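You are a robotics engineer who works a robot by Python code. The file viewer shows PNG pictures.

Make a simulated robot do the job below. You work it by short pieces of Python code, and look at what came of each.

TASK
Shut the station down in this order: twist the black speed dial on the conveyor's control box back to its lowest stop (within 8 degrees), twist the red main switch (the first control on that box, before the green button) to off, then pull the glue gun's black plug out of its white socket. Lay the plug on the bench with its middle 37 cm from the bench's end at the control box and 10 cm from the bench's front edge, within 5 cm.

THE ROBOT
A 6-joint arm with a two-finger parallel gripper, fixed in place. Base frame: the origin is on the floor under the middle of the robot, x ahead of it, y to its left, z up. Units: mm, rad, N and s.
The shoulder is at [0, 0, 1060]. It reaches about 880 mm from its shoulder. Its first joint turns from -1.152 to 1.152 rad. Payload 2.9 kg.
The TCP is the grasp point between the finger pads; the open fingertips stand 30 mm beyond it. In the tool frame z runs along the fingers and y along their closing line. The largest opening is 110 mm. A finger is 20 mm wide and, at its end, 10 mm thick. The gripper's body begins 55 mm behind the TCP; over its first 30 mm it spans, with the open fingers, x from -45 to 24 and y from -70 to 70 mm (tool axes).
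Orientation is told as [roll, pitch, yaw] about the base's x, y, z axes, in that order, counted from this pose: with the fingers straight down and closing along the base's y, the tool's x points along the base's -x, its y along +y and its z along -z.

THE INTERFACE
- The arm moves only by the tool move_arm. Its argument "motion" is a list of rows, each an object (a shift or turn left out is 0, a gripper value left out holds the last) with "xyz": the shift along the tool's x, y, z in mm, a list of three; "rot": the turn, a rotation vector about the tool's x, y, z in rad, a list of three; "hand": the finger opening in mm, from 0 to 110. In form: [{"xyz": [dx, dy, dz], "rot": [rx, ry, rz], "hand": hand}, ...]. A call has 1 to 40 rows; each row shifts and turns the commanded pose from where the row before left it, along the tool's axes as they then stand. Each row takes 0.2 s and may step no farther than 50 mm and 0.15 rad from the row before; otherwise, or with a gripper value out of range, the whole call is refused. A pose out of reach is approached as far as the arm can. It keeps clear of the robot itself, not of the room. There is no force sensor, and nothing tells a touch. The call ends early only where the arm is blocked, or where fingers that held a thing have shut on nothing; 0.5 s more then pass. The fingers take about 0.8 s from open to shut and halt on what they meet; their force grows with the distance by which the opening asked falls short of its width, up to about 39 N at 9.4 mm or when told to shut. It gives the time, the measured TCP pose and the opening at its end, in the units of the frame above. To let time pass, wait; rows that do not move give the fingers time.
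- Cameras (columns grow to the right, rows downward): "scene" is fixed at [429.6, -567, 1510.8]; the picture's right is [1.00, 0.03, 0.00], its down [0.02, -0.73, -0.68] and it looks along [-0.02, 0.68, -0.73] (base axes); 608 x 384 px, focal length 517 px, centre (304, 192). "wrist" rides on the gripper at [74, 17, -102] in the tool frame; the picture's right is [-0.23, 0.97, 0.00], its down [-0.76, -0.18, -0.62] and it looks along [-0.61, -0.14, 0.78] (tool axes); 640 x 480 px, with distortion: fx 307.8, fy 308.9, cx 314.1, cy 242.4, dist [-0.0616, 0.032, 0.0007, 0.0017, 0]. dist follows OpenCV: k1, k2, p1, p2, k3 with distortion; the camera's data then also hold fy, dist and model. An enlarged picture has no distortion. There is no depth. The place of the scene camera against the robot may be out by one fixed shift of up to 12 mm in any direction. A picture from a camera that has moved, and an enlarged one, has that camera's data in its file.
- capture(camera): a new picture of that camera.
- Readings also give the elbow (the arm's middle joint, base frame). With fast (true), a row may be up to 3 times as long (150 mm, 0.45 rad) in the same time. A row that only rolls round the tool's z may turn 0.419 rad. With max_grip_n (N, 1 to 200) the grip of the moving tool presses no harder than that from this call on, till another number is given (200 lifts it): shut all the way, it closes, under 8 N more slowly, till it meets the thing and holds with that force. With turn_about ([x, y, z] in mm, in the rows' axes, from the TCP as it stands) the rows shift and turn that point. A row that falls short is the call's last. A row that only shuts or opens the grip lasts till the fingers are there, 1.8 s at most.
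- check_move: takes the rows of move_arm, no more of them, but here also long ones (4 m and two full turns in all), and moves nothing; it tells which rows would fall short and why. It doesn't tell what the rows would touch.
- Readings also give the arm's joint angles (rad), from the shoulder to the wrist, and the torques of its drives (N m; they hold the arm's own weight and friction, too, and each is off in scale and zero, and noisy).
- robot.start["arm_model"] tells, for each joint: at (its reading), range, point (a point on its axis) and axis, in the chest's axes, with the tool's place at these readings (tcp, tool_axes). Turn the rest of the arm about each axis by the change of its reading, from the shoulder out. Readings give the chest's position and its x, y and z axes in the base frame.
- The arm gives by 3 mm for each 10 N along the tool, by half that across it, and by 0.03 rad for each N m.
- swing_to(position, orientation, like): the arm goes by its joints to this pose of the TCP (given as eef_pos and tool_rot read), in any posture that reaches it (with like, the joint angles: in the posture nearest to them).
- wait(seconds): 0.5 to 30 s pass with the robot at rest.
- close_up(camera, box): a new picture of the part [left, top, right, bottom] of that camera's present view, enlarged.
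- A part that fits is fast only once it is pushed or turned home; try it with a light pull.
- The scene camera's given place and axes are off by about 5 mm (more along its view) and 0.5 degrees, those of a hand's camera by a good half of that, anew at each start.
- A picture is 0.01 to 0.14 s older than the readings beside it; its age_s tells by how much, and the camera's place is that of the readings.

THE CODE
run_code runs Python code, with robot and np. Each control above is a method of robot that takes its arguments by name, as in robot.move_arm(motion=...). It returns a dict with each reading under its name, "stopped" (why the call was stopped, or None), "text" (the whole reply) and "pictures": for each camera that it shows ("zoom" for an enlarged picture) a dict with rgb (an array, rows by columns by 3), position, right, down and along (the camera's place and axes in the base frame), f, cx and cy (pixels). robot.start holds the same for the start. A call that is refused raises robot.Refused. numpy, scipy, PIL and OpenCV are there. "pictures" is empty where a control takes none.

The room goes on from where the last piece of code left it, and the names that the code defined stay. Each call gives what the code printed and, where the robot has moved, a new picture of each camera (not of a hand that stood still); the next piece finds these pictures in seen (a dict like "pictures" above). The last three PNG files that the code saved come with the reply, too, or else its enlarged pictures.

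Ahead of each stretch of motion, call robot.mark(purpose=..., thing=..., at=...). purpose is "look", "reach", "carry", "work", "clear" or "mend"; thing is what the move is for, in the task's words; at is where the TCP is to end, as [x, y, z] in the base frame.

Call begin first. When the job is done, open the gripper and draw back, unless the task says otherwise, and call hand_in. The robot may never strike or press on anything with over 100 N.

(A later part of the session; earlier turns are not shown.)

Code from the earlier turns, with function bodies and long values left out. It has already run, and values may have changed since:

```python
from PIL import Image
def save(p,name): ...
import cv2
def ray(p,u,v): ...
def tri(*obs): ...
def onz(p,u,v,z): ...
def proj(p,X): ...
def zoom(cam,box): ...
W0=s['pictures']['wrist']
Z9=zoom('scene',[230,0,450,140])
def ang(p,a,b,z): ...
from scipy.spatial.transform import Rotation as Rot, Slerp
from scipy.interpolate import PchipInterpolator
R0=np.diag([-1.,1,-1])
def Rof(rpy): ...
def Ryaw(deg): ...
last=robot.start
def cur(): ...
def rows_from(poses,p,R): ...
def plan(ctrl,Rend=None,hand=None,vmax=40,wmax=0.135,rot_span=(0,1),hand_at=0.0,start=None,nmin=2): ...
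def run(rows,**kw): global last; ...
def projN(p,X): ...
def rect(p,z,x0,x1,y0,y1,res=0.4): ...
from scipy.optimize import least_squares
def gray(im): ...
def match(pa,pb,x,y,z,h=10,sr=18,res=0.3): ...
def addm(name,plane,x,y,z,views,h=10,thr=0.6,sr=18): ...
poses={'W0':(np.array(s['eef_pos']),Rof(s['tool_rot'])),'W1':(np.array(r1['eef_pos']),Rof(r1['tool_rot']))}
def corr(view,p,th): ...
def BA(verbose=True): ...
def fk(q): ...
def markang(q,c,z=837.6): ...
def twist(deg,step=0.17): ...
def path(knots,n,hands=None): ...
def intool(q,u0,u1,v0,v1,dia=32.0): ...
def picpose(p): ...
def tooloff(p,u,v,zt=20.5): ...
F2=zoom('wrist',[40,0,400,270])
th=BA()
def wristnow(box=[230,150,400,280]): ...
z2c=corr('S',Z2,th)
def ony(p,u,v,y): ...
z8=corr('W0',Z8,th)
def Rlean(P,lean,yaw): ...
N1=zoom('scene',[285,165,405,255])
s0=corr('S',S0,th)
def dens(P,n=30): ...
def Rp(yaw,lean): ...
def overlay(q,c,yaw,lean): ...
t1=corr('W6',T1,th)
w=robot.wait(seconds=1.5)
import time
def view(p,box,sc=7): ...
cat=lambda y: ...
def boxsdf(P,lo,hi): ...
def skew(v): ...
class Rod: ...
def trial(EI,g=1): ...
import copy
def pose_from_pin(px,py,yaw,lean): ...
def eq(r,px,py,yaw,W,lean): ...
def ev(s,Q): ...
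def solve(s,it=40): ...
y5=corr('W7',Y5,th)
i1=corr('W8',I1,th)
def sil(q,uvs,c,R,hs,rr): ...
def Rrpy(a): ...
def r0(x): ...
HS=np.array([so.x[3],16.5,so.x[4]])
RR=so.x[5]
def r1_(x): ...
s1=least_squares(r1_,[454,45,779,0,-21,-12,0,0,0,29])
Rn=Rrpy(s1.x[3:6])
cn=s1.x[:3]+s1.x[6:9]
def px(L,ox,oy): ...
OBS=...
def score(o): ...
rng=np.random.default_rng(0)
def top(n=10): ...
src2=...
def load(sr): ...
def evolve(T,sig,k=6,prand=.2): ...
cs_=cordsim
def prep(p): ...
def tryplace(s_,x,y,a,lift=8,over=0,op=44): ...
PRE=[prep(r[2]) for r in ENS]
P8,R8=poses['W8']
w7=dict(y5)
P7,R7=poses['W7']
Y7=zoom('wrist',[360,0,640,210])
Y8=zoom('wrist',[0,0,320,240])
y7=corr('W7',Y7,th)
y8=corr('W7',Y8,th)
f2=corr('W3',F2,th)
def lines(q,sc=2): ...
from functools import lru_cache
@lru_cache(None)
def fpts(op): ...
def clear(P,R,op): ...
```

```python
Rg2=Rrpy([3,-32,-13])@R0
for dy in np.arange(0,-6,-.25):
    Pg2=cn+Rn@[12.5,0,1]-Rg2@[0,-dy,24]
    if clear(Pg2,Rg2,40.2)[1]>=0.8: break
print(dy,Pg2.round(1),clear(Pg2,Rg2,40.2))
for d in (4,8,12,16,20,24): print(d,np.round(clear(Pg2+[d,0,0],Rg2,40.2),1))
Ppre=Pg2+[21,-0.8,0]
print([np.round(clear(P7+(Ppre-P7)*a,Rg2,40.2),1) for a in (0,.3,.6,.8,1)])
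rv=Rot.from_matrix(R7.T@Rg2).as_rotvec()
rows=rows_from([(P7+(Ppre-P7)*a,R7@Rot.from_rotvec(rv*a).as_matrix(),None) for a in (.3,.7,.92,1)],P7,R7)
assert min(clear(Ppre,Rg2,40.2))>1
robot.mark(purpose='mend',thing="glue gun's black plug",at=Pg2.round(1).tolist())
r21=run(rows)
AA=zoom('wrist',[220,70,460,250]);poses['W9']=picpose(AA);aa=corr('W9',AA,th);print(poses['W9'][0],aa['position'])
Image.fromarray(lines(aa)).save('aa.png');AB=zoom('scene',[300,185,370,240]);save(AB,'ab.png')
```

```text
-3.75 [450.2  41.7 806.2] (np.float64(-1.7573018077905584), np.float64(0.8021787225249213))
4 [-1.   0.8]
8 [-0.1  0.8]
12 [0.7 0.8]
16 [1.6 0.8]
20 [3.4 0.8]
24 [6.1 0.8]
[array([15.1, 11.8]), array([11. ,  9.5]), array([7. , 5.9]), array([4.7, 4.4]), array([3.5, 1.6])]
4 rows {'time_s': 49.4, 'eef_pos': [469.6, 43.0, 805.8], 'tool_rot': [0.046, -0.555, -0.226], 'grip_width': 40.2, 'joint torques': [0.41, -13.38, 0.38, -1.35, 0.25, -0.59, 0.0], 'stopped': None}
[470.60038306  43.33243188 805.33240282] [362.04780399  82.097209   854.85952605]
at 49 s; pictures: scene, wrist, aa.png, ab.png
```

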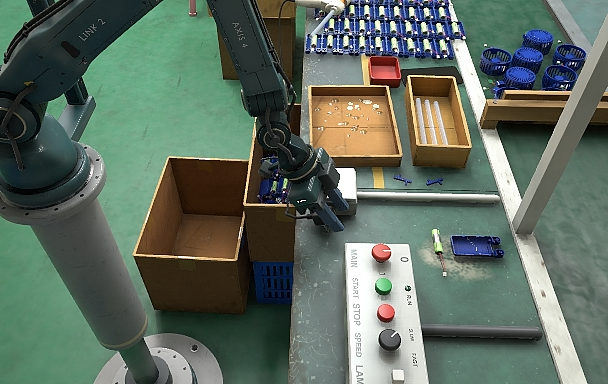

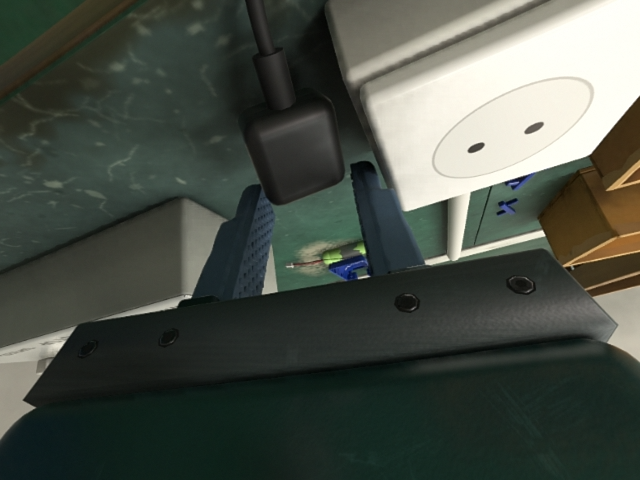

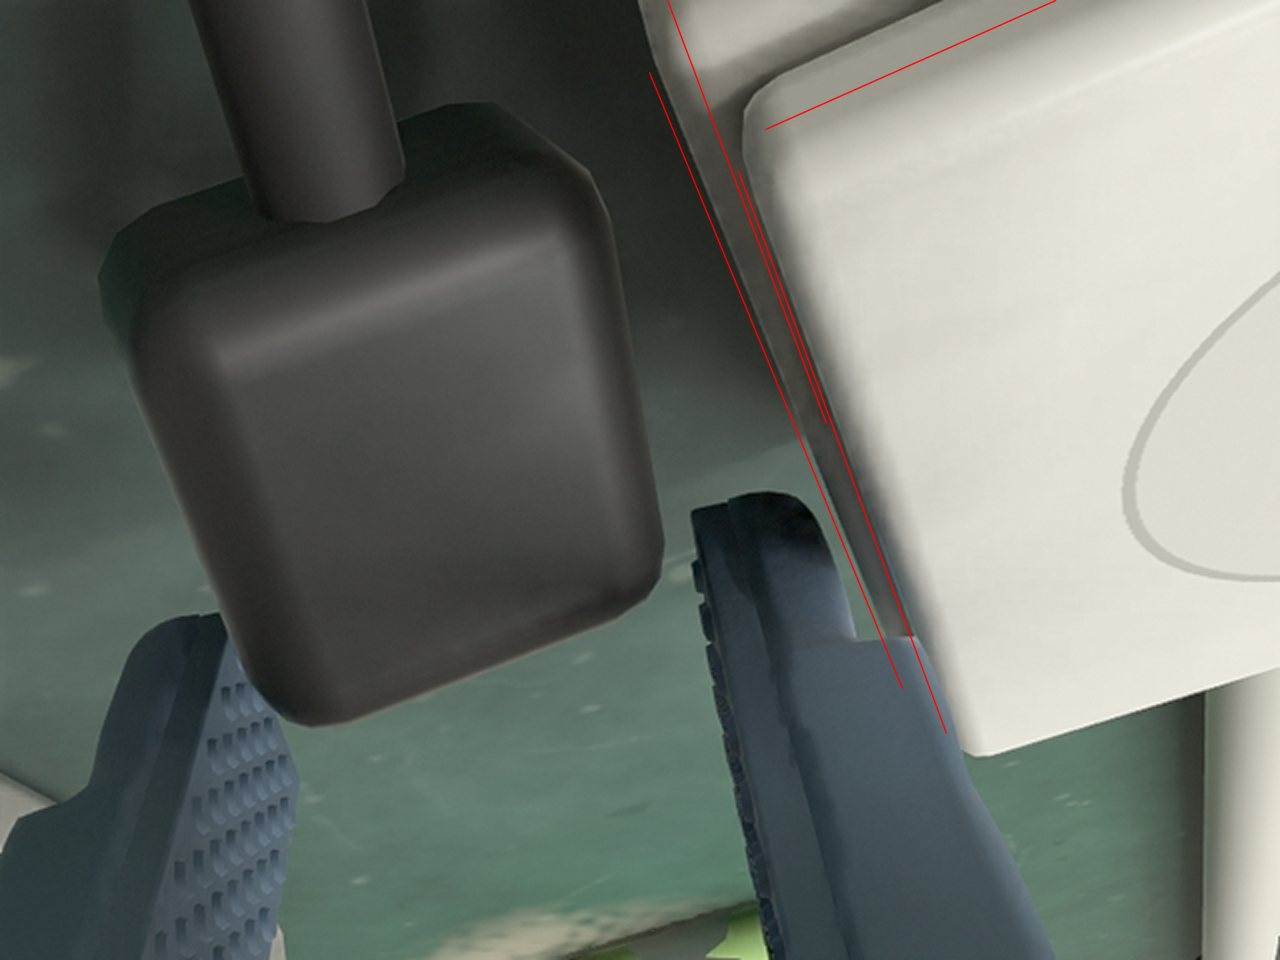

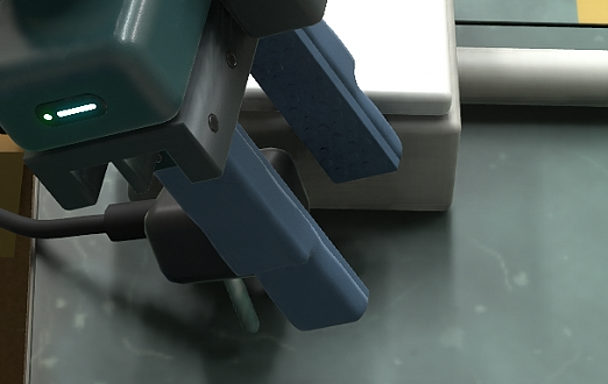

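```python
aapts=np.array([(100,280),(115,237),(160,205),(230,182),(420,113),(480,102),(540,135),(587,172),(610,222),(635,380),(663,540),(655,588),(560,645),(440,692),(320,727),(265,697),(225,615),(180,500),(125,360)])/2
ab=corr('S',AB,th);abpts=np.array([(145,225),(155,258),(172,283),(215,280),(280,149),(295,165),(309,205)])
def r2_(x):
    R=Rrpy(x[3:6]);c=x[:3];out=[sil(aa,aapts,c+x[6:9],R,HS,RR)/.2,sil(ab,abpts,c,R,HS,RR)/.4,x[6:9]/1.2]
    out.append((projN(ab,c+R@[0,-9.5,-29.4])-np.array([252,328]))/1.5)
    for u,v in np.array([(192,5),(247,185),(367,5),(403,155)])/2:
        o,d=ray(aa,u,v);n=np.cross(d,R[:,0]);n/=np.linalg.norm(n);out.append([(abs((c+x[6:9]+R@[0,0,2]-o)@n)-5)/.3])
    return np.concatenate(out)
s2=least_squares(r2_,s1.x[:9]);print(s2.x.round(1),s2.cost)
P9,R9=poses['W9'];Rn=Rrpy(s2.x[3:6]);shift=np.array([0,-2.4,0]);cn=s2.x[:3]+s2.x[6:9]+shift
for dx in (0,8,12,16,19,22):
    print(dx,[(dy,np.round(clear(P9+shift+[-dx,dy,0],R9,40.2),1).tolist()) for dy in (0,1,1.5)],(R9.T@(cn+Rn@[12.5,0,1]-(P9+shift+[-dx,1,0]))).round(1))
```

```text
[ 4.538e+02  4.630e+01  7.777e+02 -1.430e+01 -2.620e+01 -1.330e+01
 -3.000e-01  2.100e+00  1.500e+00] 5.896752570728364
0 [(0, [2.7, 1.6]), (1, [3.1, 0.6]), (1.5, [2.7, 0.1])] [16.2 -0.3 13.2]
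8 [(0, [-0.2, 1.6]), (1, [0.8, 0.6]), (1.5, [1.3, 0.1])] [ 9.6  1.3 17.4]
12 [(0, [-1.0, 1.6]), (1, [-0.1, 0.6]), (1.5, [0.4, 0.1])] [ 6.3  2.1 19.5]
16 [(0, [-1.9, 1.6]), (1, [-0.9, 0.6]), (1.5, [-0.5, 0.1])] [ 3.   2.9 21.6]
19 [(0, [-2.5, 1.6]), (1, [-1.5, 0.6]), (1.5, [-1.0, 0.1])] [ 0.5  3.5 23.2]
22 [(0, [-3.0, 1.6]), (1, [-2.1, 0.6]), (1.5, [-1.6, 0.1])] [-2.   4.1 24.8]
at 49 s; pictures: none, as the robot has not moved
```

```python
rows=[{'xyz':(R9.T@np.array(v)).tolist()} for v in ([-8,0.4,0],[-6.5,0,0],[-4,0,0])]+[{'hand':0}]
r22=run(rows,max_grip_n=30)
BB=zoom('wrist',[220,90,440,255]);poses['W10']=picpose(BB);bb=corr('W10',BB,th);print(poses['W10'][0])
Image.fromarray(cv2.resize(((BB['rgb']/255.)**0.55*255).astype('uint8'),None,fx=2,fy=2,interpolation=cv2.INTER_CUBIC)).save('aa.png');BC=zoom('scene',[300,190,370,245]);Image.fromarray(((BC['rgb']/255.)**0.6*255).astype('uint8')).save('ab.png')
```

```text
4 rows {'time_s': 51.1, 'eef_pos': [451.0, 43.8, 806.4], 'tool_rot': [0.047, -0.555, -0.227], 'grip_width': 35.0, 'joint torques': [0.5, -12.79, 0.57, -0.93, 0.27, -0.47, 0.06], 'stopped': None}
[453.32706756  42.5443732  808.1321536 ]
at 51 s; pictures: scene, wrist, aa.png, ab.png
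```

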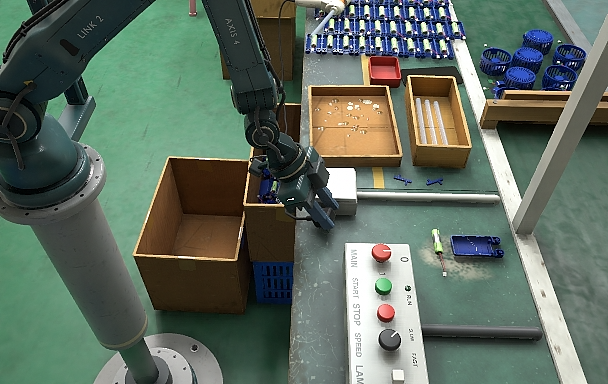

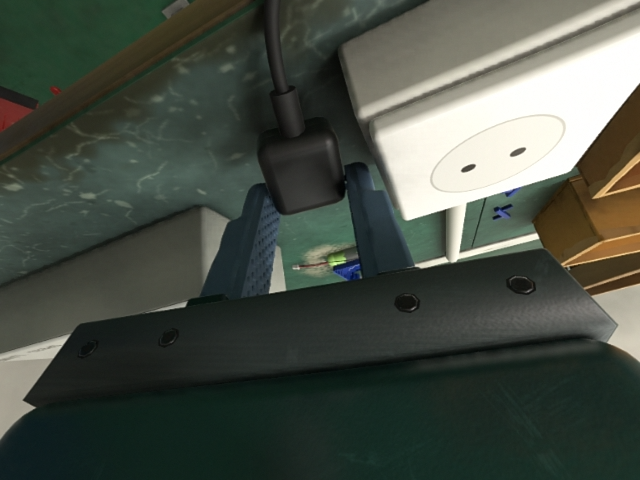

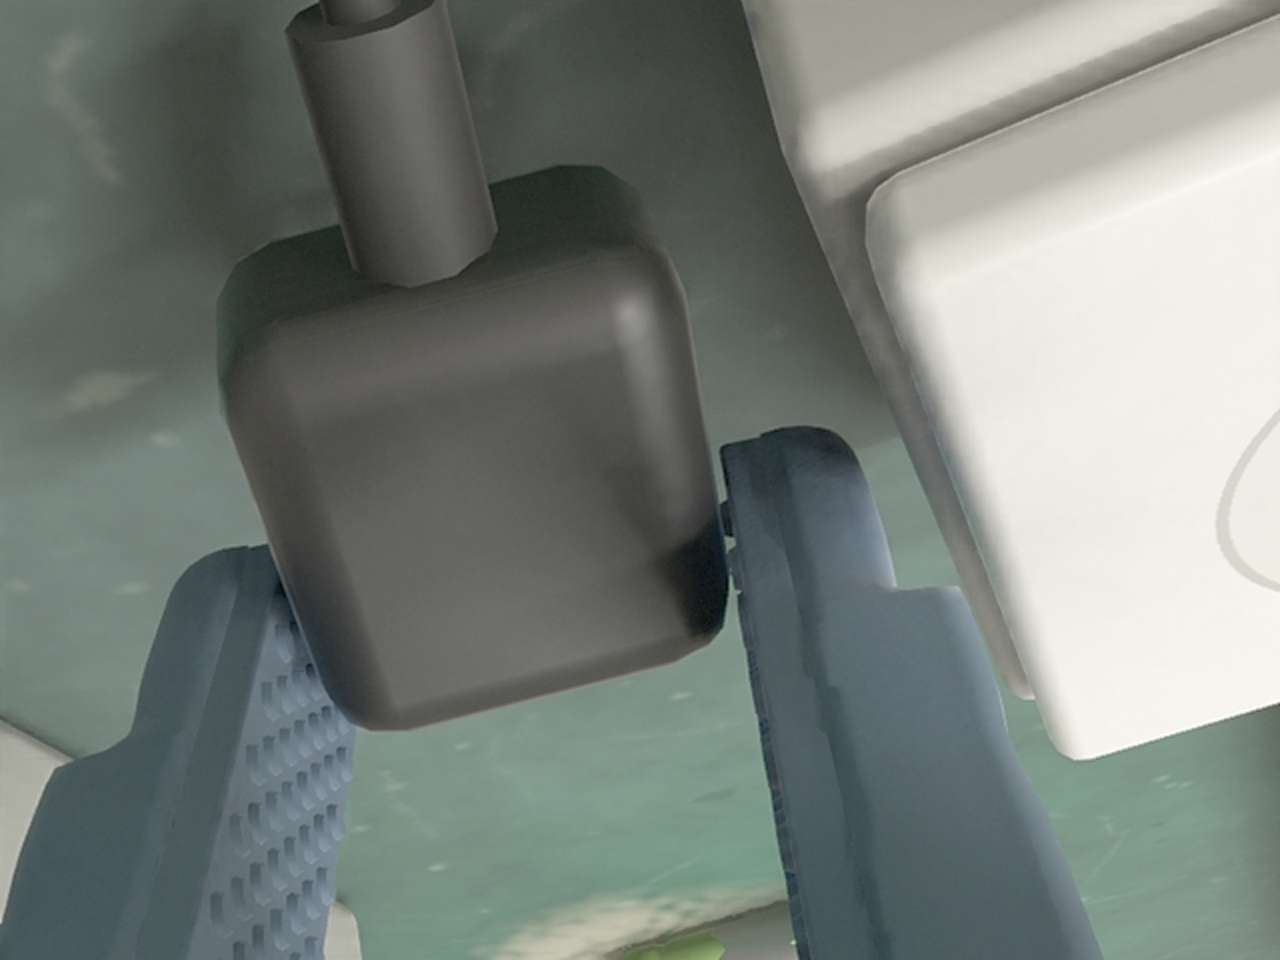

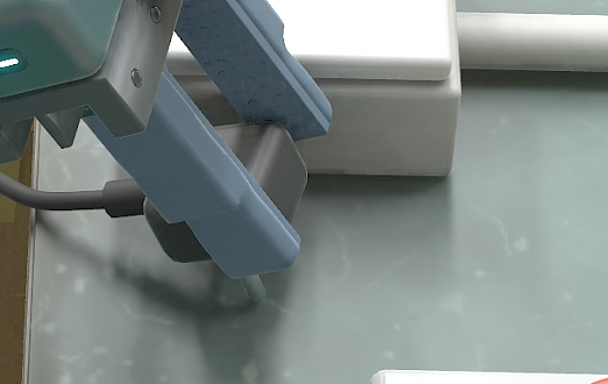

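```python
bbpts=np.array([(218,305),(235,265),(270,243),(330,226),(520,174),(580,164),(632,187),(665,250),(688,305),(705,430),(726,580),(722,630),(600,680),(480,712),(390,729),(335,700),(285,585),(235,430),(222,380)])/2
bc=corr('S',BC,th);bcpts=np.array([(144,212),(160,245),(180,263),(205,260),(295,142),(307,175),(300,205),(240,126)])
def r3_(x):
    R=Rrpy(x[3:6]);c=x[:3];out=[sil(bb,bbpts,c+x[6:9],R,HS,RR)/.2,sil(bc,bcpts,c,R,HS,RR)/.4,x[6:9]/1.5]
    out.append((projN(bc,c+R@[0,-9.5,-29.4])-np.array([258,297]))/1.5)
    for u,v in np.array([(288,40),(345,240),(443,10),(495,220)])/2:
        o,d=ray(bb,u,v);n=np.cross(d,R[:,0]);n/=np.linalg.norm(n);out.append([(abs((c+x[6:9]+R@[0,0,2]-o)@n)-5)/.3])
    return np.concatenate(out)
s3=least_squares(r3_,s2.x);print(s3.x.round(1),s3.cost)
P10,R10=poses['W10'];cin=R10.T@(s3.x[:3]+s3.x[6:9]-P10);Rin=R10.T@Rrpy(s3.x[3:6]);print('centre in tool',cin.round(1),'rel',Rot.from_matrix(R0@Rin).as_euler('xyz',degrees=True).round(1))
print('pins',[(s3.x[:3]+Rrpy(s3.x[3:6])@[0,y,-29.4]).round(1) for y in(-9.5,9.5)])
print('pad corners in plug frame',[(Rin.T@(np.array(v)-cin)).round(1) for v in [(10,17,30),(-10,17,30),(10,17,15)]])
```

```text
[ 4.537e+02  4.200e+01  7.780e+02 -3.600e+00 -2.490e+01 -1.450e+01
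  4.000e-01  1.600e+00  9.000e-01] 9.730355600267572
centre in tool [15.   0.  25.2] rel [-7.1  6.8 -1.6]
pins [array([462.6,  28. , 751.9]), array([467.8,  46.3, 750.9])]
pad corners in plug frame [array([ 5.1, 17.5, -2.1]), array([24.9, 17.8,  0.3]), array([ 3.3, 15.7, 12.7])]
at 51 s; pictures: none, as the robot has not moved
```

```python
p0=np.array([451.6,43.3,806.7]);Rh0=Rof(last['tool_rot']);e0=np.degrees(last['tool_rot']);c0=p0+Rh0@cin;print(c0,e0)
kn=np.array([(0,*c0,*e0),(1,c0[0]+1,c0[1]-1.5,c0[2]+4,2.5,-30.5,-13),(5,488,30,789,1,-9,-12.5),(9,521,22,788,0,13,-12),(10,522,22,785,0,14.2,-12)])
f=PchipInterpolator(kn[:,0],kn[:,1:]);ps=[]
for i in range(1,11):
    v=f(i);Rh=Rrpy(v[3:])@R0;ps.append((v[:3]-Rh@cin,Rh,None))
rows=rows_from(ps,p0,Rh0);print(ps[-1][0],max(np.linalg.norm(r['rot']) for r in rows),robot.check_move(motion=rows)['text'])
robot.mark(purpose='mend',thing="glue gun's black plug",at=[540,18,800])
r23=run(rows,max_grip_n=200)
CA=zoom('wrist',[220,90,440,255]);poses['W11']=picpose(CA);ca=corr('W11',CA,th);print(poses['W11'][0],fk(last['joint angles']))
def bright(p,n,g=.55,k=2): Image.fromarray(cv2.resize(((p['rgb']/255.)**g*255).astype('uint8'),None,fx=k,fy=k,interpolation=cv2.INTER_CUBIC)).save(n)
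bright(CA,'aa.png');CB=zoom('scene',[280,180,400,256]);bright(CB,'ab.png',.65)
```

```text
[452.3593612   44.3615008  777.44392439] [  2.69290164 -31.79915763 -13.00614195]
[542.24656939  17.6727196  805.71165001] 0.11671092358406826 every row is in reach
10 rows {'time_s': 53.7, 'eef_pos': [541.7, 16.0, 805.4], 'tool_rot': [-0.004, 0.248, -0.208], 'grip_width': 33.5, 'joint torques': [0.27, -17.68, 0.71, -3.76, -0.01, 0.12, -0.02], 'stopped': None}
[544.63128397  15.90373581 804.98361445] [542.2  16.7 804.7]
at 55 s; pictures: scene, wrist, aa.png, ab.png
```

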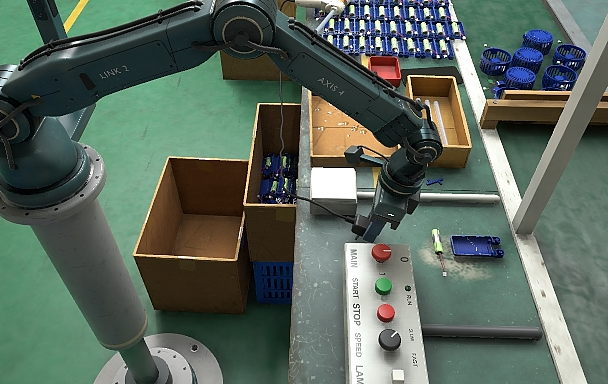

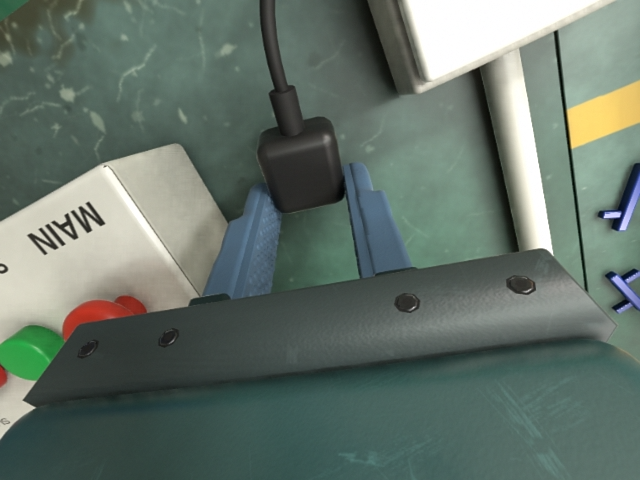

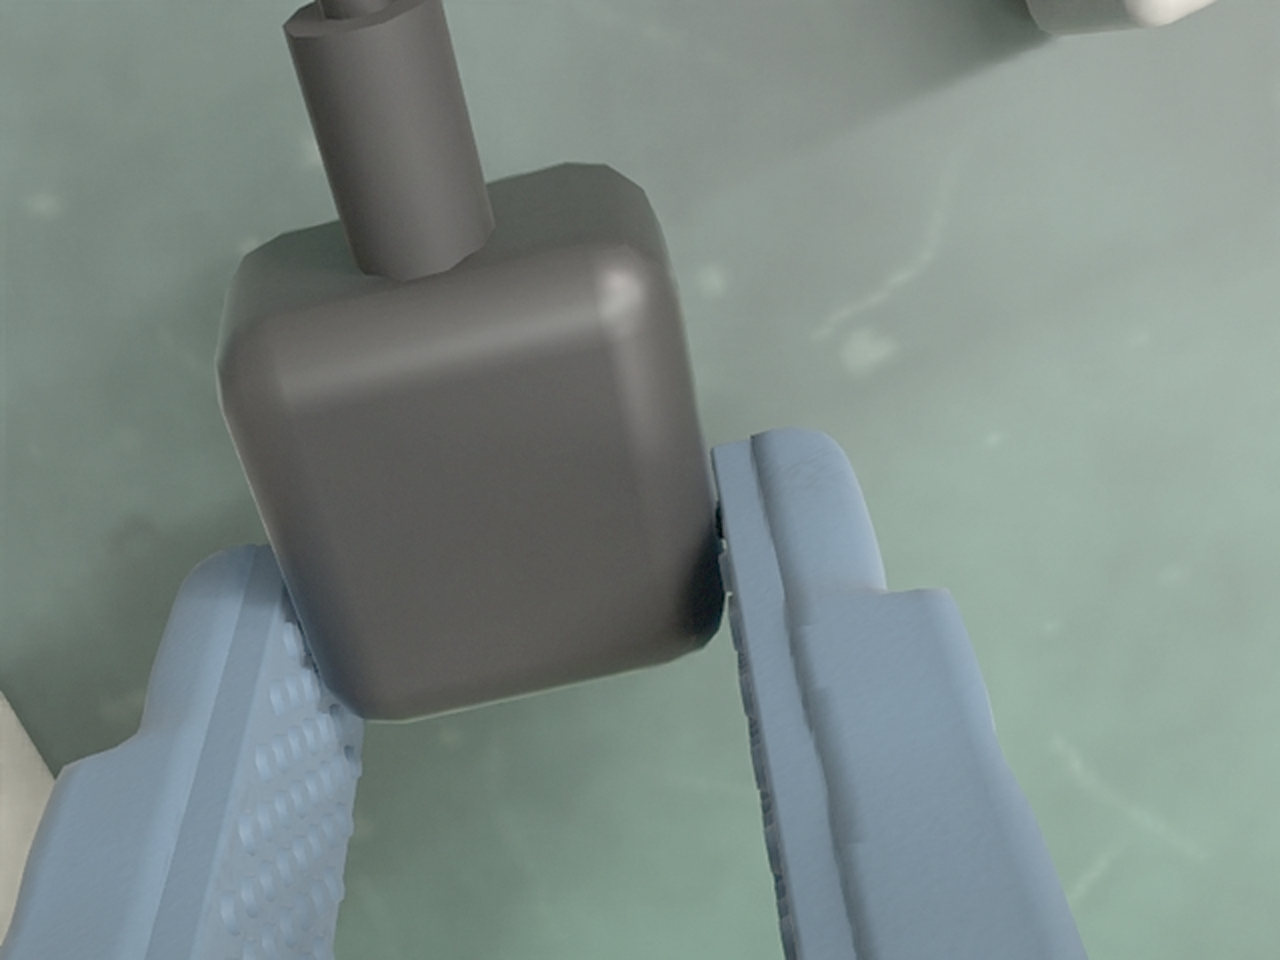

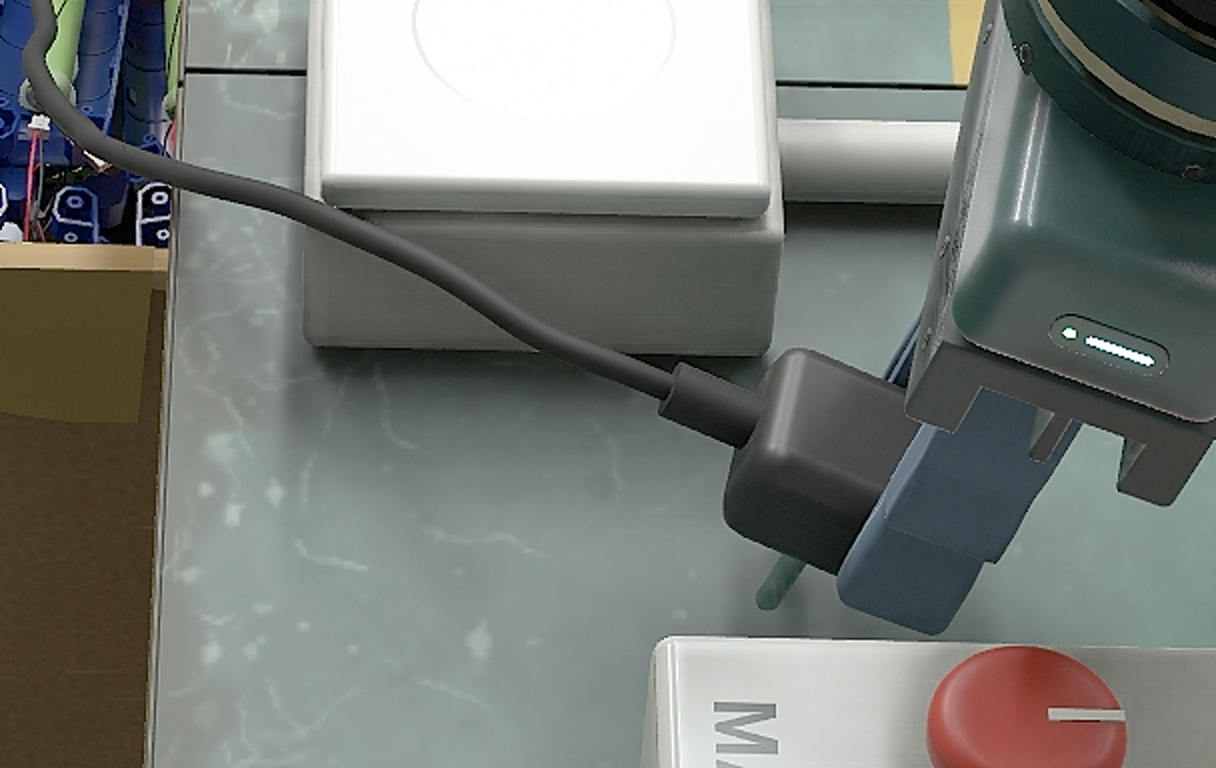

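```python
cb=corr('S',CB,th);wf=dict(ca);wf.update({k:W0[k] for k in ('f','fy','cx','cy','dist')})
cpts=np.array([(670,385),(610,360),(540,332),(450,275),(370,238),(290,203),(200,180),(130,160),(70,122),(38,70),(42,10)])/2
cs=dens(cpts)
for uv in [(283,89),(275,65),(269,40),(267,20),(267,2)]:
    c=[tri((wf,*uv),(cb,*b)) for b in cs];print(uv,min(c,key=lambda x:x[1][0]))
print('at corner',ony(cb,150,103,71),'pin',ony(cb,384,300,14))
CC=zoom('scene',[250,130,410,256]);b=[255,130,400,255];im=view(CC,b,8)
for s_ in PRE:
    s_=copy.deepcopy(s_);s_.move([488,30,789],cs_.Rr([1,-2,-12.5]),.8);s_.move([522.5,21,785],cs_.Rr([0,21,-12]),1.);s_.move([522.5,21,785],cs_.Rr([0,21,-12]),.4)
    cv2.polylines(im,[((projN(s0,s_.X[:cs_.NL+1])-b[:2])*8).astype('int32')],False,(255,60,0),1,cv2.LINE_AA)
print(s_.X[:14].round(0))
Image.fromarray(im).save('fit.png')
CD=zoom('scene',[230,0,450,140]);Image.fromarray(np.vstack([Z9['rgb'],CD['rgb']]).astype('uint8')).save('gun.png')
```

```text
(283, 89) (array([493.3,  27.9, 794.4]), [0.1, 0.1])
(275, 65) (array([485.5,  29.2, 797.5]), [0.1, 0.1])
(269, 40) (array([478.2,  31.1, 799.7]), [0.0, 0.0])
(267, 20) (array([473. ,  33.2, 800.2]), [0.1, 0.1])
(267, 2) (array([468.7,  35.6, 800.4]), [0.1, 0.1])
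at corner [426.3  71.  792.7] pin [513.4  14.  750.8]
[[492.  27. 799.]
 [481.  30. 803.]
 [470.  33. 804.]
 [459.  38. 803.]
 [449.  43. 799.]
 [441.  50. 793.]
 [434.  57. 786.]
 [427.  64. 780.]
 [420.  72. 774.]
 [414.  80. 768.]
 [408.  88. 761.]
 [402.  97. 755.]
 [397. 106. 748.]
 [380. 150. 720.]]
at 55 s; pictures: fit.png, gun.png
```

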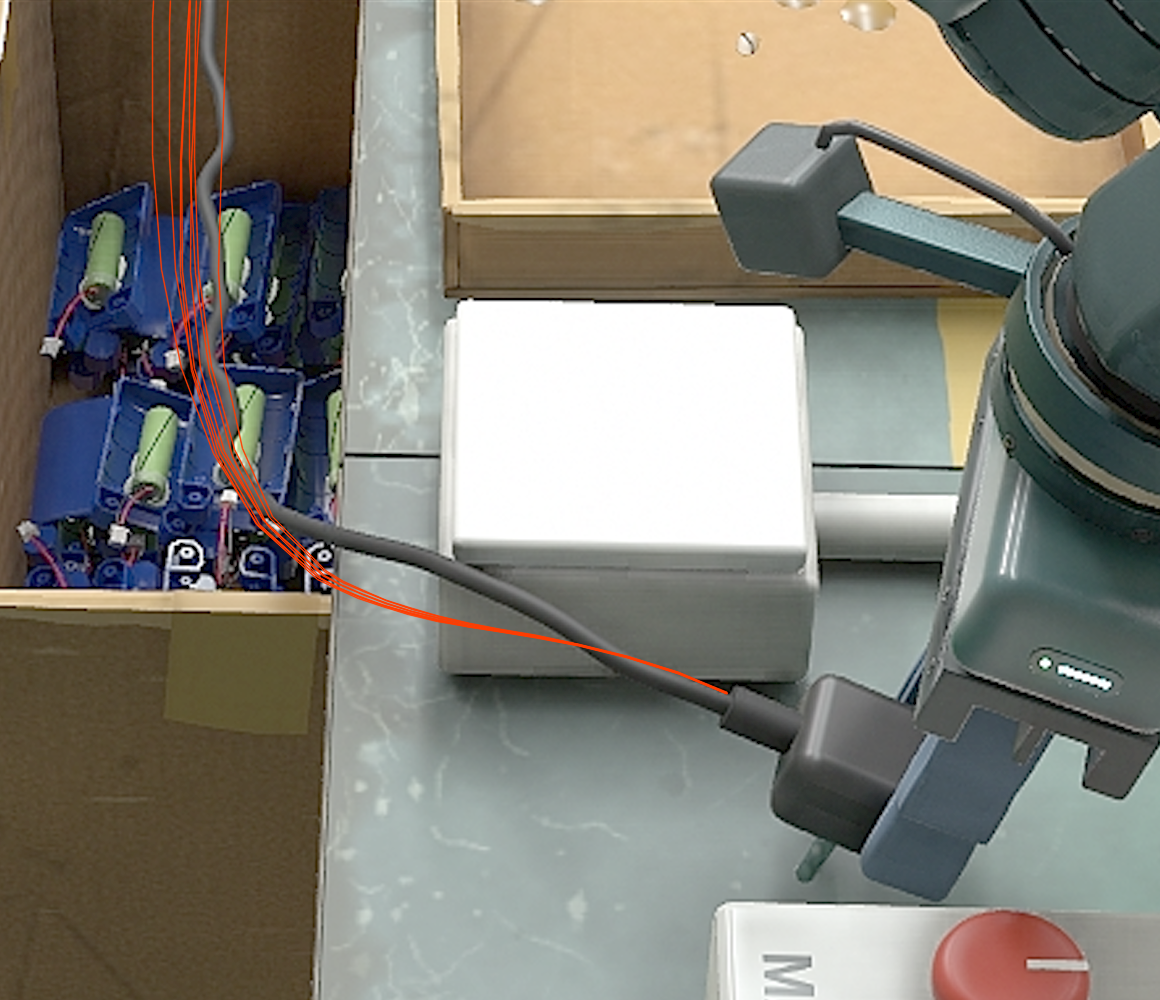

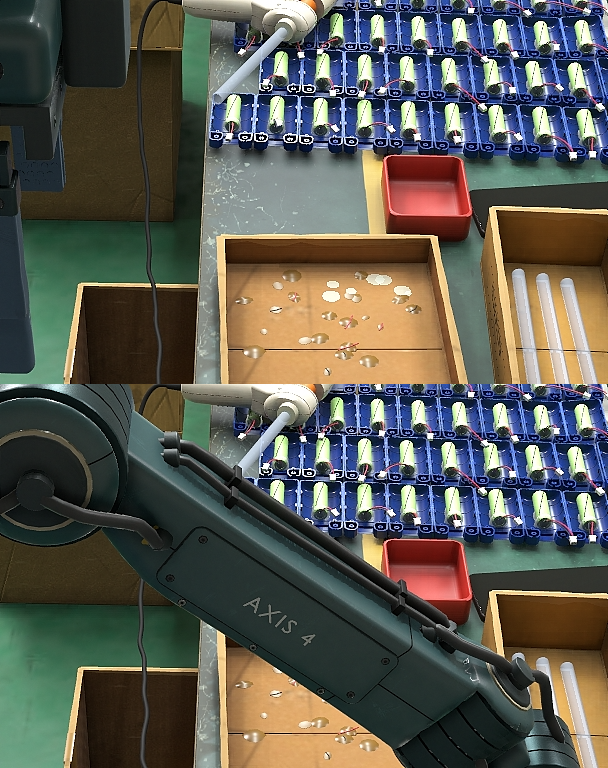

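```python
def mk(N):
    sr=src2.replace("sn=np.r_[np.arange(0,144,12),np.linspace(144,Ls[-1],14)]","sn=np.linspace(0,Ls[-1],%d)"%(N+1)).replace("ss=np.r_[np.arange(2,150,1.5),sn[13:16]]","ss=np.arange(1,230,1.5)")
    sr=sr.replace("s.X[:NL+1].copy()","skin(s)").replace("    return o\n","""    R=Rr([-4,-25,-14]);s.move(touch(454,42,R),R,.6);s.move([488,30,789],Rr([1,-2,-12.5]),.8);s.move([522.5,21,783],Rr([0,21,-12]),1.);s.move([522.5,21,783],Rr([0,21,-12]),.4);o['p3']=skin(s);o['s']=s
    return o
sv=np.arange(0,600,12.);XV=np.array([np.interp(sv,Ls,D[:,i]) for i in range(3)]).T;mid=np.r_[0,(sn[1:]+sn[:-1])/2];WV=np.array([np.interp(sv,mid,np.eye(NL+1)[i]) for i in range(NL+1)])
def skin(s):
    A=np.vstack([X0[0],X0[:NL]]);B=np.vstack([s.X[0],s.X[:NL]])
    return sum(WV[i][:,None]*((XV-A[i])@s.Q[i].T+B[i]) for i in range(NL+1))
""")
    return load(sr)
MODS={N:mk(N) for N in (7,8,9,10,12,14,16)}
OBS['p3']=np.array([projN(s0,ony(cb,u,v,50)) for u,v in cpts])
lo=np.log([3e5,200,.15,.1,.002,.3,2.5,.5]);hi=np.log([3e7,4000,1.1,1.1,.15,1.1,5,1.6])
RS=[];t=time.time()
while time.time()-t<110:
    N=int(rng.choice(list(MODS)));p=np.exp(rng.uniform(lo,hi));o=MODS[N].history(p);o['N']=N;RS.append((*score(o),p,o))
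def top2(n=10):
    RS.sort(key=lambda r:r[0]);print(len(RS))
    for r in RS[:n]: print(round(r[0],1),r[3]['N'],r[1],['%.3g'%v for v in r[2]],r[3]['e1'].round(0),r[3]['e2'].round(0))
top2()
```

```text
57
20.6 7 [1.2 3.4 8.7 7.7 3.9] ['2.14e+07', '581', '1.07', '0.169', '0.0045', '0.773', '2.99', '1.52'] [447.  54. 782.   8.  -7. -16.] [443.  54. 782.  10. -11. -17.]
28.1 12 [3.8 3.9 6.7 2.9 4. ] ['1.77e+06', '540', '0.904', '0.877', '0.0349', '0.68', '4.6', '1.08'] [506.  22. 781.   0.  -5. -21.] [495.  25. 781.   0.  -9. -20.]
28.6 10 [5.7 4.1 3.9 4.8 4.1] ['1.06e+06', '3.18e+03', '0.335', '0.24', '0.0677', '0.353', '4.99', '1.49'] [500.  27. 774.   0. -40. -20.] [500.  27. 774.   0. -40. -20.]
28.8 9 [2.3 2.8 5.6 5.  4.6] ['1.51e+07', '1.14e+03', '0.936', '0.797', '0.00535', '0.409', '3.73', '1.17'] [498.  27. 780.   0.  16.  -8.] [491.  29. 780.   1.  13. -12.]
29.7 9 [6.3 6.1 4.2 4.6 3.3] ['9.28e+05', '3.46e+03', '0.381', '0.113', '0.00213', '0.34', '3.66', '1.59'] [501.  22. 774.   2. -41. -15.] [501.  25. 777.  -0. -32. -14.]
29.9 12 [3.2 4.4 6.5 5.2 3.1] ['3.24e+06', '1.09e+03', '0.718', '0.569', '0.00276', '0.622', '4.03', '1.58'] [505.  21. 781.  -1.   3. -21.] [497.  26. 781.  -1.   0. -21.]
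31.1 10 [3.4 3.  6.  4.9 2.6] ['5.3e+06', '1.98e+03', '0.836', '0.232', '0.0115', '0.985', '2.69', '0.842'] [512.  24. 780.   0.   9.  -7.] [504.  26. 781.   1.   5.  -9.]
31.3 8 [6.7 5.9 4.6 4.8 3. ] ['9.61e+05', '1.78e+03', '0.278', '0.568', '0.00546', '0.894', '4.01', '1.22'] [503.  21. 774.  -1. -40.  -9.] [501.  27. 774.  -0. -40. -36.]
31.4 8 [3.6 4.2 9.  7.9 2. ] ['2.48e+06', '1.37e+03', '0.415', '0.172', '0.00411', '1.02', '3.79', '0.847'] [503.  23. 780.  -0. -10. -25.] [502.  24. 781.  -0.  -9. -24.]
31.4 8 [ 2.1  5.  11.   9.6  1.9] ['4.55e+06', '473', '1.08', '0.104', '0.00838', '0.824', '3.13', '0.547'] [492.  25. 781.   0.   5. -22.] [493.  26. 781.   0.   5. -20.]
at 55 s; pictures: none, as the robot has not moved
```

```python
def evolve2(T,sig,k):
    t=time.time();Ns=list(MODS)
    while time.time()-t<T:
        RS.sort(key=lambda r:r[0]);r=RS[int(rng.random()**2*k)]
        x=np.log(r[2])+rng.normal(size=8)*sig*np.array([1,1,1,1,2,.7,.6,.6]);x[:2]+=rng.normal()*sig
        N=Ns[int(np.clip(Ns.index(r[3]['N'])+rng.choice([-1,0,0,1]),0,len(Ns)-1))]
        p=np.exp(np.clip(x,lo,hi));o=MODS[N].history(p);o['N']=N;RS.append((*score(o),p,o))
evolve2(110,.22,12);top2(12)
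```

```text
120
20.1 8 [1.5 4.  8.2 6.8 3.2] ['3e+07', '454', '1.1', '0.181', '0.00602', '0.966', '3.32', '1.36'] [450.  55. 782.  10.  -7. -13.] [451.  55. 782.  10.  -6. -12.]
20.2 7 [0.8 3.6 8.1 7.2 4.1] ['3e+07', '382', '1.06', '0.246', '0.00297', '0.894', '3.03', '1.37'] [444.  55. 782.  11.  -9. -14.] [444.  55. 782.  12. -10. -14.]
20.2 7 [0.8 3.8 7.5 8.  4. ] ['3e+07', '519', '1.1', '0.165', '0.00255', '0.995', '2.84', '1.26'] [445.  55. 782.  13. -11. -12.] [440.  55. 781.  14. -17. -13.]
20.3 8 [1.  3.7 8.8 7.9 3. ] ['1.76e+07', '439', '1.1', '0.156', '0.003', '1.02', '3.14', '1.47'] [445.  54. 782.  10. -10. -19.] [442.  54. 781.  11. -13. -19.]
20.6 7 [1.2 3.4 8.7 7.7 3.9] ['2.14e+07', '581', '1.07', '0.169', '0.0045', '0.773', '2.99', '1.52'] [447.  54. 782.   8.  -7. -16.] [443.  54. 782.  10. -11. -17.]
20.6 8 [1.5 3.9 7.7 7.6 3.3] ['3e+07', '504', '1.1', '0.212', '0.00826', '1.1', '3.51', '1.14'] [438.  55. 781.  16. -20. -13.] [444.  55. 782.  14. -13. -12.]
21.0 7 [0.9 3.9 9.  7.1 4. ] ['3e+07', '427', '1.1', '0.122', '0.0028', '0.943', '2.94', '1.54'] [451.  55. 782.   8.  -3. -14.] [449.  55. 782.   9.  -5. -14.]
21.6 7 [1.3 3.8 8.8 7.3 4. ] ['2.78e+07', '702', '1.06', '0.1', '0.002', '1.1', '3.06', '1.49'] [453.  55. 782.   8.  -3. -12.] [454.  55. 782.   8.  -2. -12.]
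21.9 7 [0.8 3.7 9.3 7.6 3.9] ['3e+07', '604', '1.1', '0.133', '0.0024', '0.936', '2.56', '1.49'] [455.  55. 782.   8.  -1. -12.] [456.  55. 782.   7.  -0. -12.]
22.7 7 [ 1.   3.8 10.1  7.7  4. ] ['3e+07', '670', '1.1', '0.133', '0.00289', '0.738', '3.19', '1.58'] [455.  55. 782.   5.   1. -14.] [454.  55. 782.   6.  -1. -13.]
22.8 7 [ 1.9  3.5 11.4  7.4  3.9] ['2.23e+07', '699', '1.05', '0.121', '0.00238', '0.878', '3.11', '1.6'] [457.  55. 781.   1.   4. -17.] [444.  55. 782.   9. -11. -15.]
23.1 7 [ 1.   3.5 10.4  8.6  3.8] ['3e+07', '615', '0.995', '0.131', '0.002', '0.632', '2.5', '1.6'] [455.  55. 782.   5.   1. -16.] [454.  55. 782.   5.   1. -16.]
at 55 s; pictures: none, as the robot has not moved
```

```python
EN2=[r for r in RS if all(415<r[3][k][0]<475 and 770<r[3][k][2]<785 for k in('e1','e2'))][:14:2]+[r for r in RS if r[3]['e1'][0]>485][:4]
def clone(s_):
    n=object.__new__(type(s_));n.__dict__=copy.deepcopy(s_.__dict__);return n
t=time.time()
for x,y,a in [(520,21,[0,21,-12]),(520,21,[0,30,-12]),(524,21,[0,40,-12]),(526,21,[0,48,-12]),(512,24,[0,12,-15]),(520,24,[0,24,-22]),(515,38,[0,24,-12])]:
    out=[]
    for r in EN2:
        s_=clone(r[3]['s']);R=cs_.Rr(a);c=cs_.touch(x,y,R);s_.move(c,R,.6);s_.move(c,R,.3);out.append(s_.free(44,.6).round(0))
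    out=np.array(out);print((x,y,a),'err',np.hypot(out[:,0]-502,out[:,1]-21).round(0),'pitch',out[:,4],'roll',out[:,3],'yaw',out[:,5])
print(time.time()-t)
```

```text
(520, 21, [0, 21, -12]) err [56. 64. 62. 58. 56. 61. 19. 24.  6. 20. 32.] pitch [  0.  -8.  -3.   1.   2.  -3.  11.  -7.   5. -13.  -9.] roll [  8.  11.   7.   7.   6.   6. -26.   0.  -0.  -0.   0.] yaw [-14. -12. -18. -15. -13. -16. -21. -29. -26. -30. -33.]
(520, 21, [0, 30, -12]) err [ 56.  66.  61.  59.  57.  60.  11.  34.  30.  26. 118.] pitch [  0.  -9.  -2.   1.   0.  -2.   9.  -8.  -3. -12. -47.] roll [  8.  12.   6.   7.   7.   5. -13.   0.  -0.   0. 169.] yaw [ -14.  -12.  -18.  -15.  -13.  -16.  -25.  -33.  -29.  -33. -106.]
(524, 21, [0, 40, -12]) err [ 56.  67.  60.  60.  57.  60.  52.  36.  34.  30. 122.] pitch [  0. -12.  -1.  -1.   1.  -1.  -9.  -8.  -4. -12. -40.] roll [   8.   12.    6.    8.    7.    5.   -0.   -0.    0.    0. -178.] yaw [ -14.  -12.  -18.  -15.  -14.  -17.  -35.  -33.  -30.  -33. -107.]
(526, 21, [0, 48, -12]) err [ 65.  83.  61.  73.  57.  59.  64.  42.  45.  22. 163.] pitch [ -9. -38.  -2. -19.   1.  -0. -14.  -9.  -6.  22. -13.] roll [ 11.  18.   7.  14.   7.   5.   2.   0.  -0. -45.  94.] yaw [ -15.  -13.  -17.  -15.  -14.  -17.  -36.  -34.  -33.  -30. -109.]
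(512, 24, [0, 12, -15]) err [60. 66. 58. 59. 56. 64. 16. 21.  6. 19. 27.] pitch [ -3.  -9.  -0.   1.   2.  -6.  11.  -7.   5. -12.  -8.] roll [  9.  12.   5.   7.   7.   8. -18.   0.  -0.  -0.   0.] yaw [-14. -12. -17. -15. -13. -16. -22. -28. -25. -29. -31.]
(520, 24, [0, 24, -22]) err [56. 63. 59. 65. 55. 59. 15. 23.  9. 20. 31.] pitch [  0.  -6.  -0.  -6.   3.   0.  10.  -7.   6. -12.  -8.] roll [  8.  11.   5.   9.   6.   4. -10.   0.  -0.   0.   0.] yaw [-14. -12. -18. -15. -13. -16. -21. -26. -22. -27. -31.]
(515, 38, [0, 24, -12]) err [61. 61. 56. 64. 54. 54. 38. 26. 25. 24. 30.] pitch [ -4.  -4.   2.  -6.   4.   5.  -5.  -6.  -3. -12.  -8.] roll [ 9. 10.  4.  9.  6.  2.  0.  0.  0.  0.  0.] yaw [-14. -12. -17. -15. -13. -16. -23. -20. -18. -21. -26.]
28.81437087059021
at 55 s; pictures: none, as the robot has not moved
```

```python
p0=np.array([542.3,16.3,805.0]);Rh0=Rof(last['tool_rot']);c0=p0+Rh0@cin;print(c0)
ps=[]
for c,e in [([520,21.3,781.8],[0,12,-13.6]),([518.5,22,779.6],[0,10.5,-15])]:
    Rh=Rrpy(e)@R0;ps.append((np.array(c)-Rh@cin,Rh,None))
r24=run(rows_from(ps,p0,Rh0));print(ps[-1][0],fk(last['joint angles']))
DA=zoom('scene',[280,180,400,256]);bright(DA,'ab.png',.65)
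```

```text
[522.02315999  20.50036207 784.29183515]
2 rows {'time_s': 55.4, 'eef_pos': [537.8, 19.6, 802.5], 'tool_rot': [0.003, 0.182, -0.264], 'grip_width': 33.5, 'joint torques': [0.01, -17.03, 0.42, -3.33, -0.18, 0.04, 0.05], 'stopped': None}
[537.15963755  16.97612559 801.60454467] [537.6  19.4 803.2]
at 55 s; pictures: scene, wrist, ab.png
```

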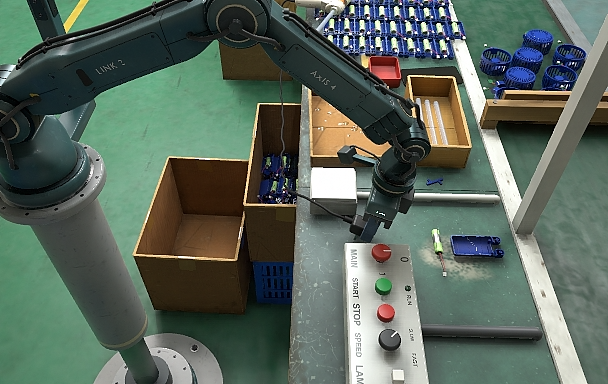

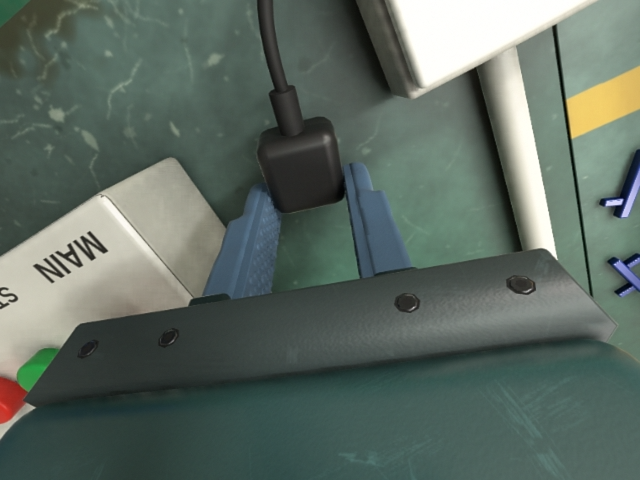

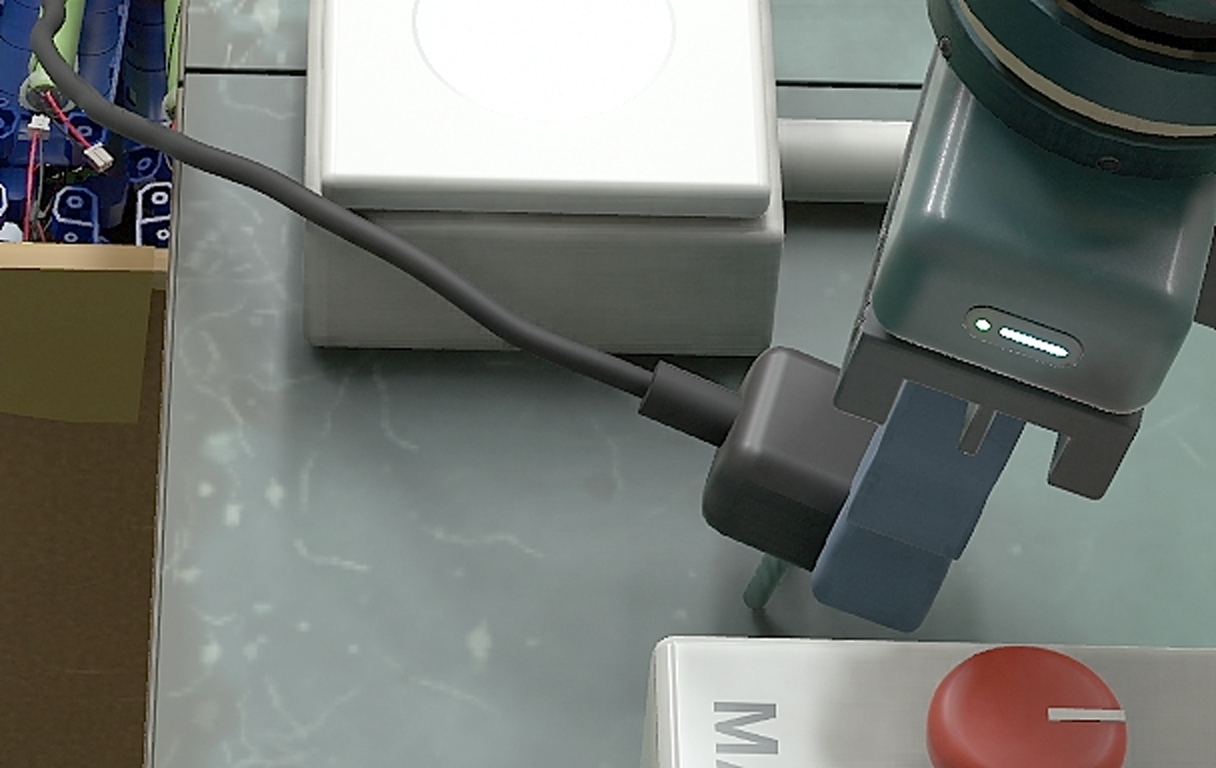

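```python
p,R=cur()
r25=run([{'xyz':(R.T@np.array([0,0,-0.9])).tolist()}])
robot.mark(purpose='clear',thing="glue gun's black plug",at=[552,16,900])
r26=run([{'hand':42}])
EA=zoom('scene',[280,180,400,256])
w=robot.wait(seconds=1.5)
EB=zoom('scene',[280,180,400,256]);EC=zoom('wrist',[180,20,440,250])
```

```text
1 rows {'time_s': 55.8, 'eef_pos': [537.9, 19.7, 802.3], 'tool_rot': [0.004, 0.185, -0.261], 'grip_width': 33.5, 'joint torques': [0.51, -14.53, 0.37, -3.37, -0.26, -0.15, 0.09], 'stopped': None}
1 rows {'time_s': 56.6, 'eef_pos': [538.0, 19.0, 799.6], 'tool_rot': [0.004, 0.187, -0.261], 'grip_width': 42.2, 'joint torques': [0.6, -17.39, 0.58, -3.37, -0.05, 0.07, 0.01], 'stopped': None}
at 59 s; pictures: scene, wrist, 145_zoom.png, 147_zoom.png, 148_zoom.png
```

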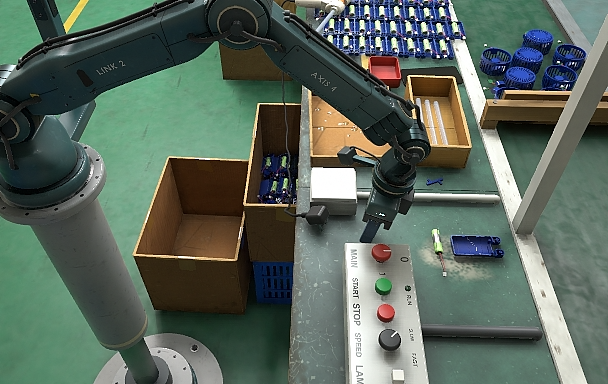

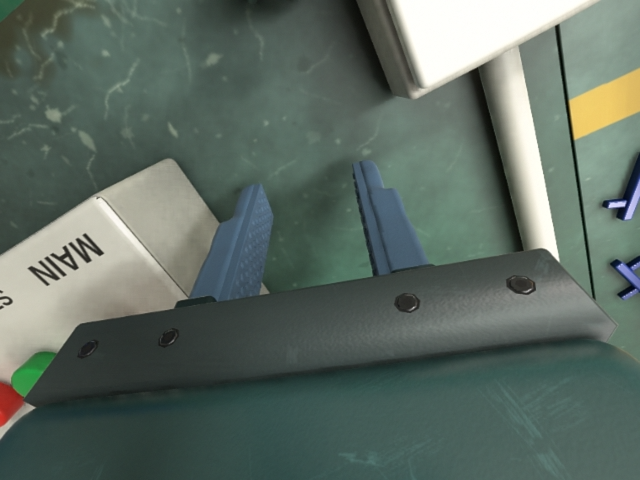

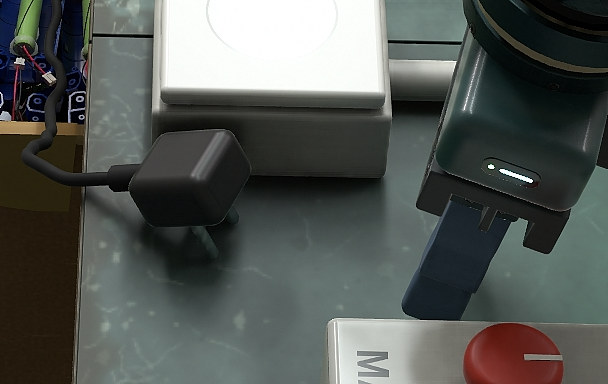

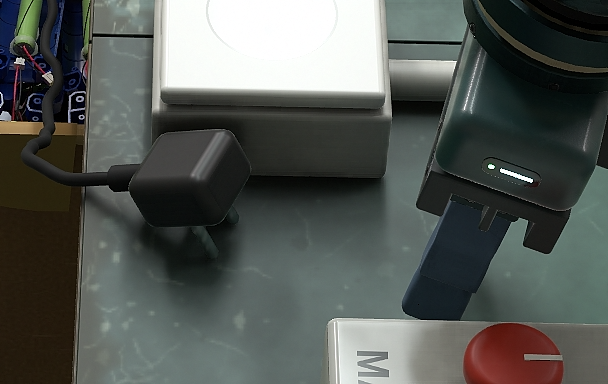

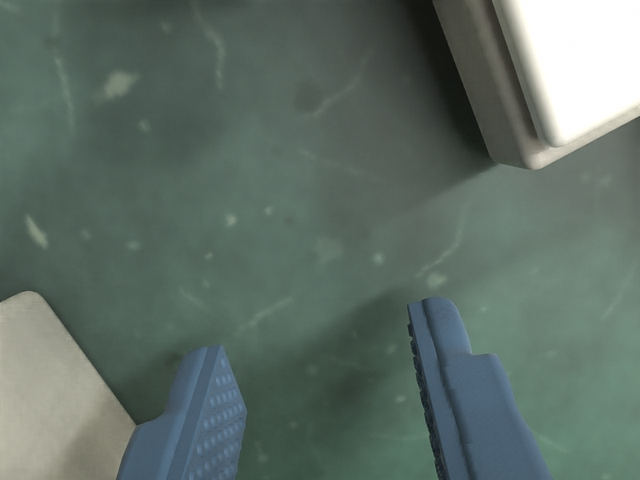

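```python
cs=dens([(0,276),(118,276)]);
for uv in [(613,3),(612,15),(610,30)]:
    c=[tri((z8,*uv),(z2c,*b)) for b in cs];print('rim',uv,min(c,key=lambda x:x[1][0]))
FA=zoom('scene',[280,190,350,240]);bright(FA,'aa.png',.55)
FB=zoom('scene',[225,90,345,240]);bright(FB,'ab.png',.7)
FC=zoom('scene',[230,0,450,140]);Image.fromarray(np.vstack([Z9['rgb'],FC['rgb']]).astype('uint8')).save('gun.png')
```

```text
rim (613, 3) (array([399.1, 280.8, 555.7]), [10.9, 10.9])
rim (612, 15) (array([403.2, 267.9, 575.1]), [15.6, 15.6])
rim (610, 30) (array([407.8, 250. , 601.3]), [21.0, 21.0])
at 59 s; pictures: aa.png, ab.png, gun.png
```

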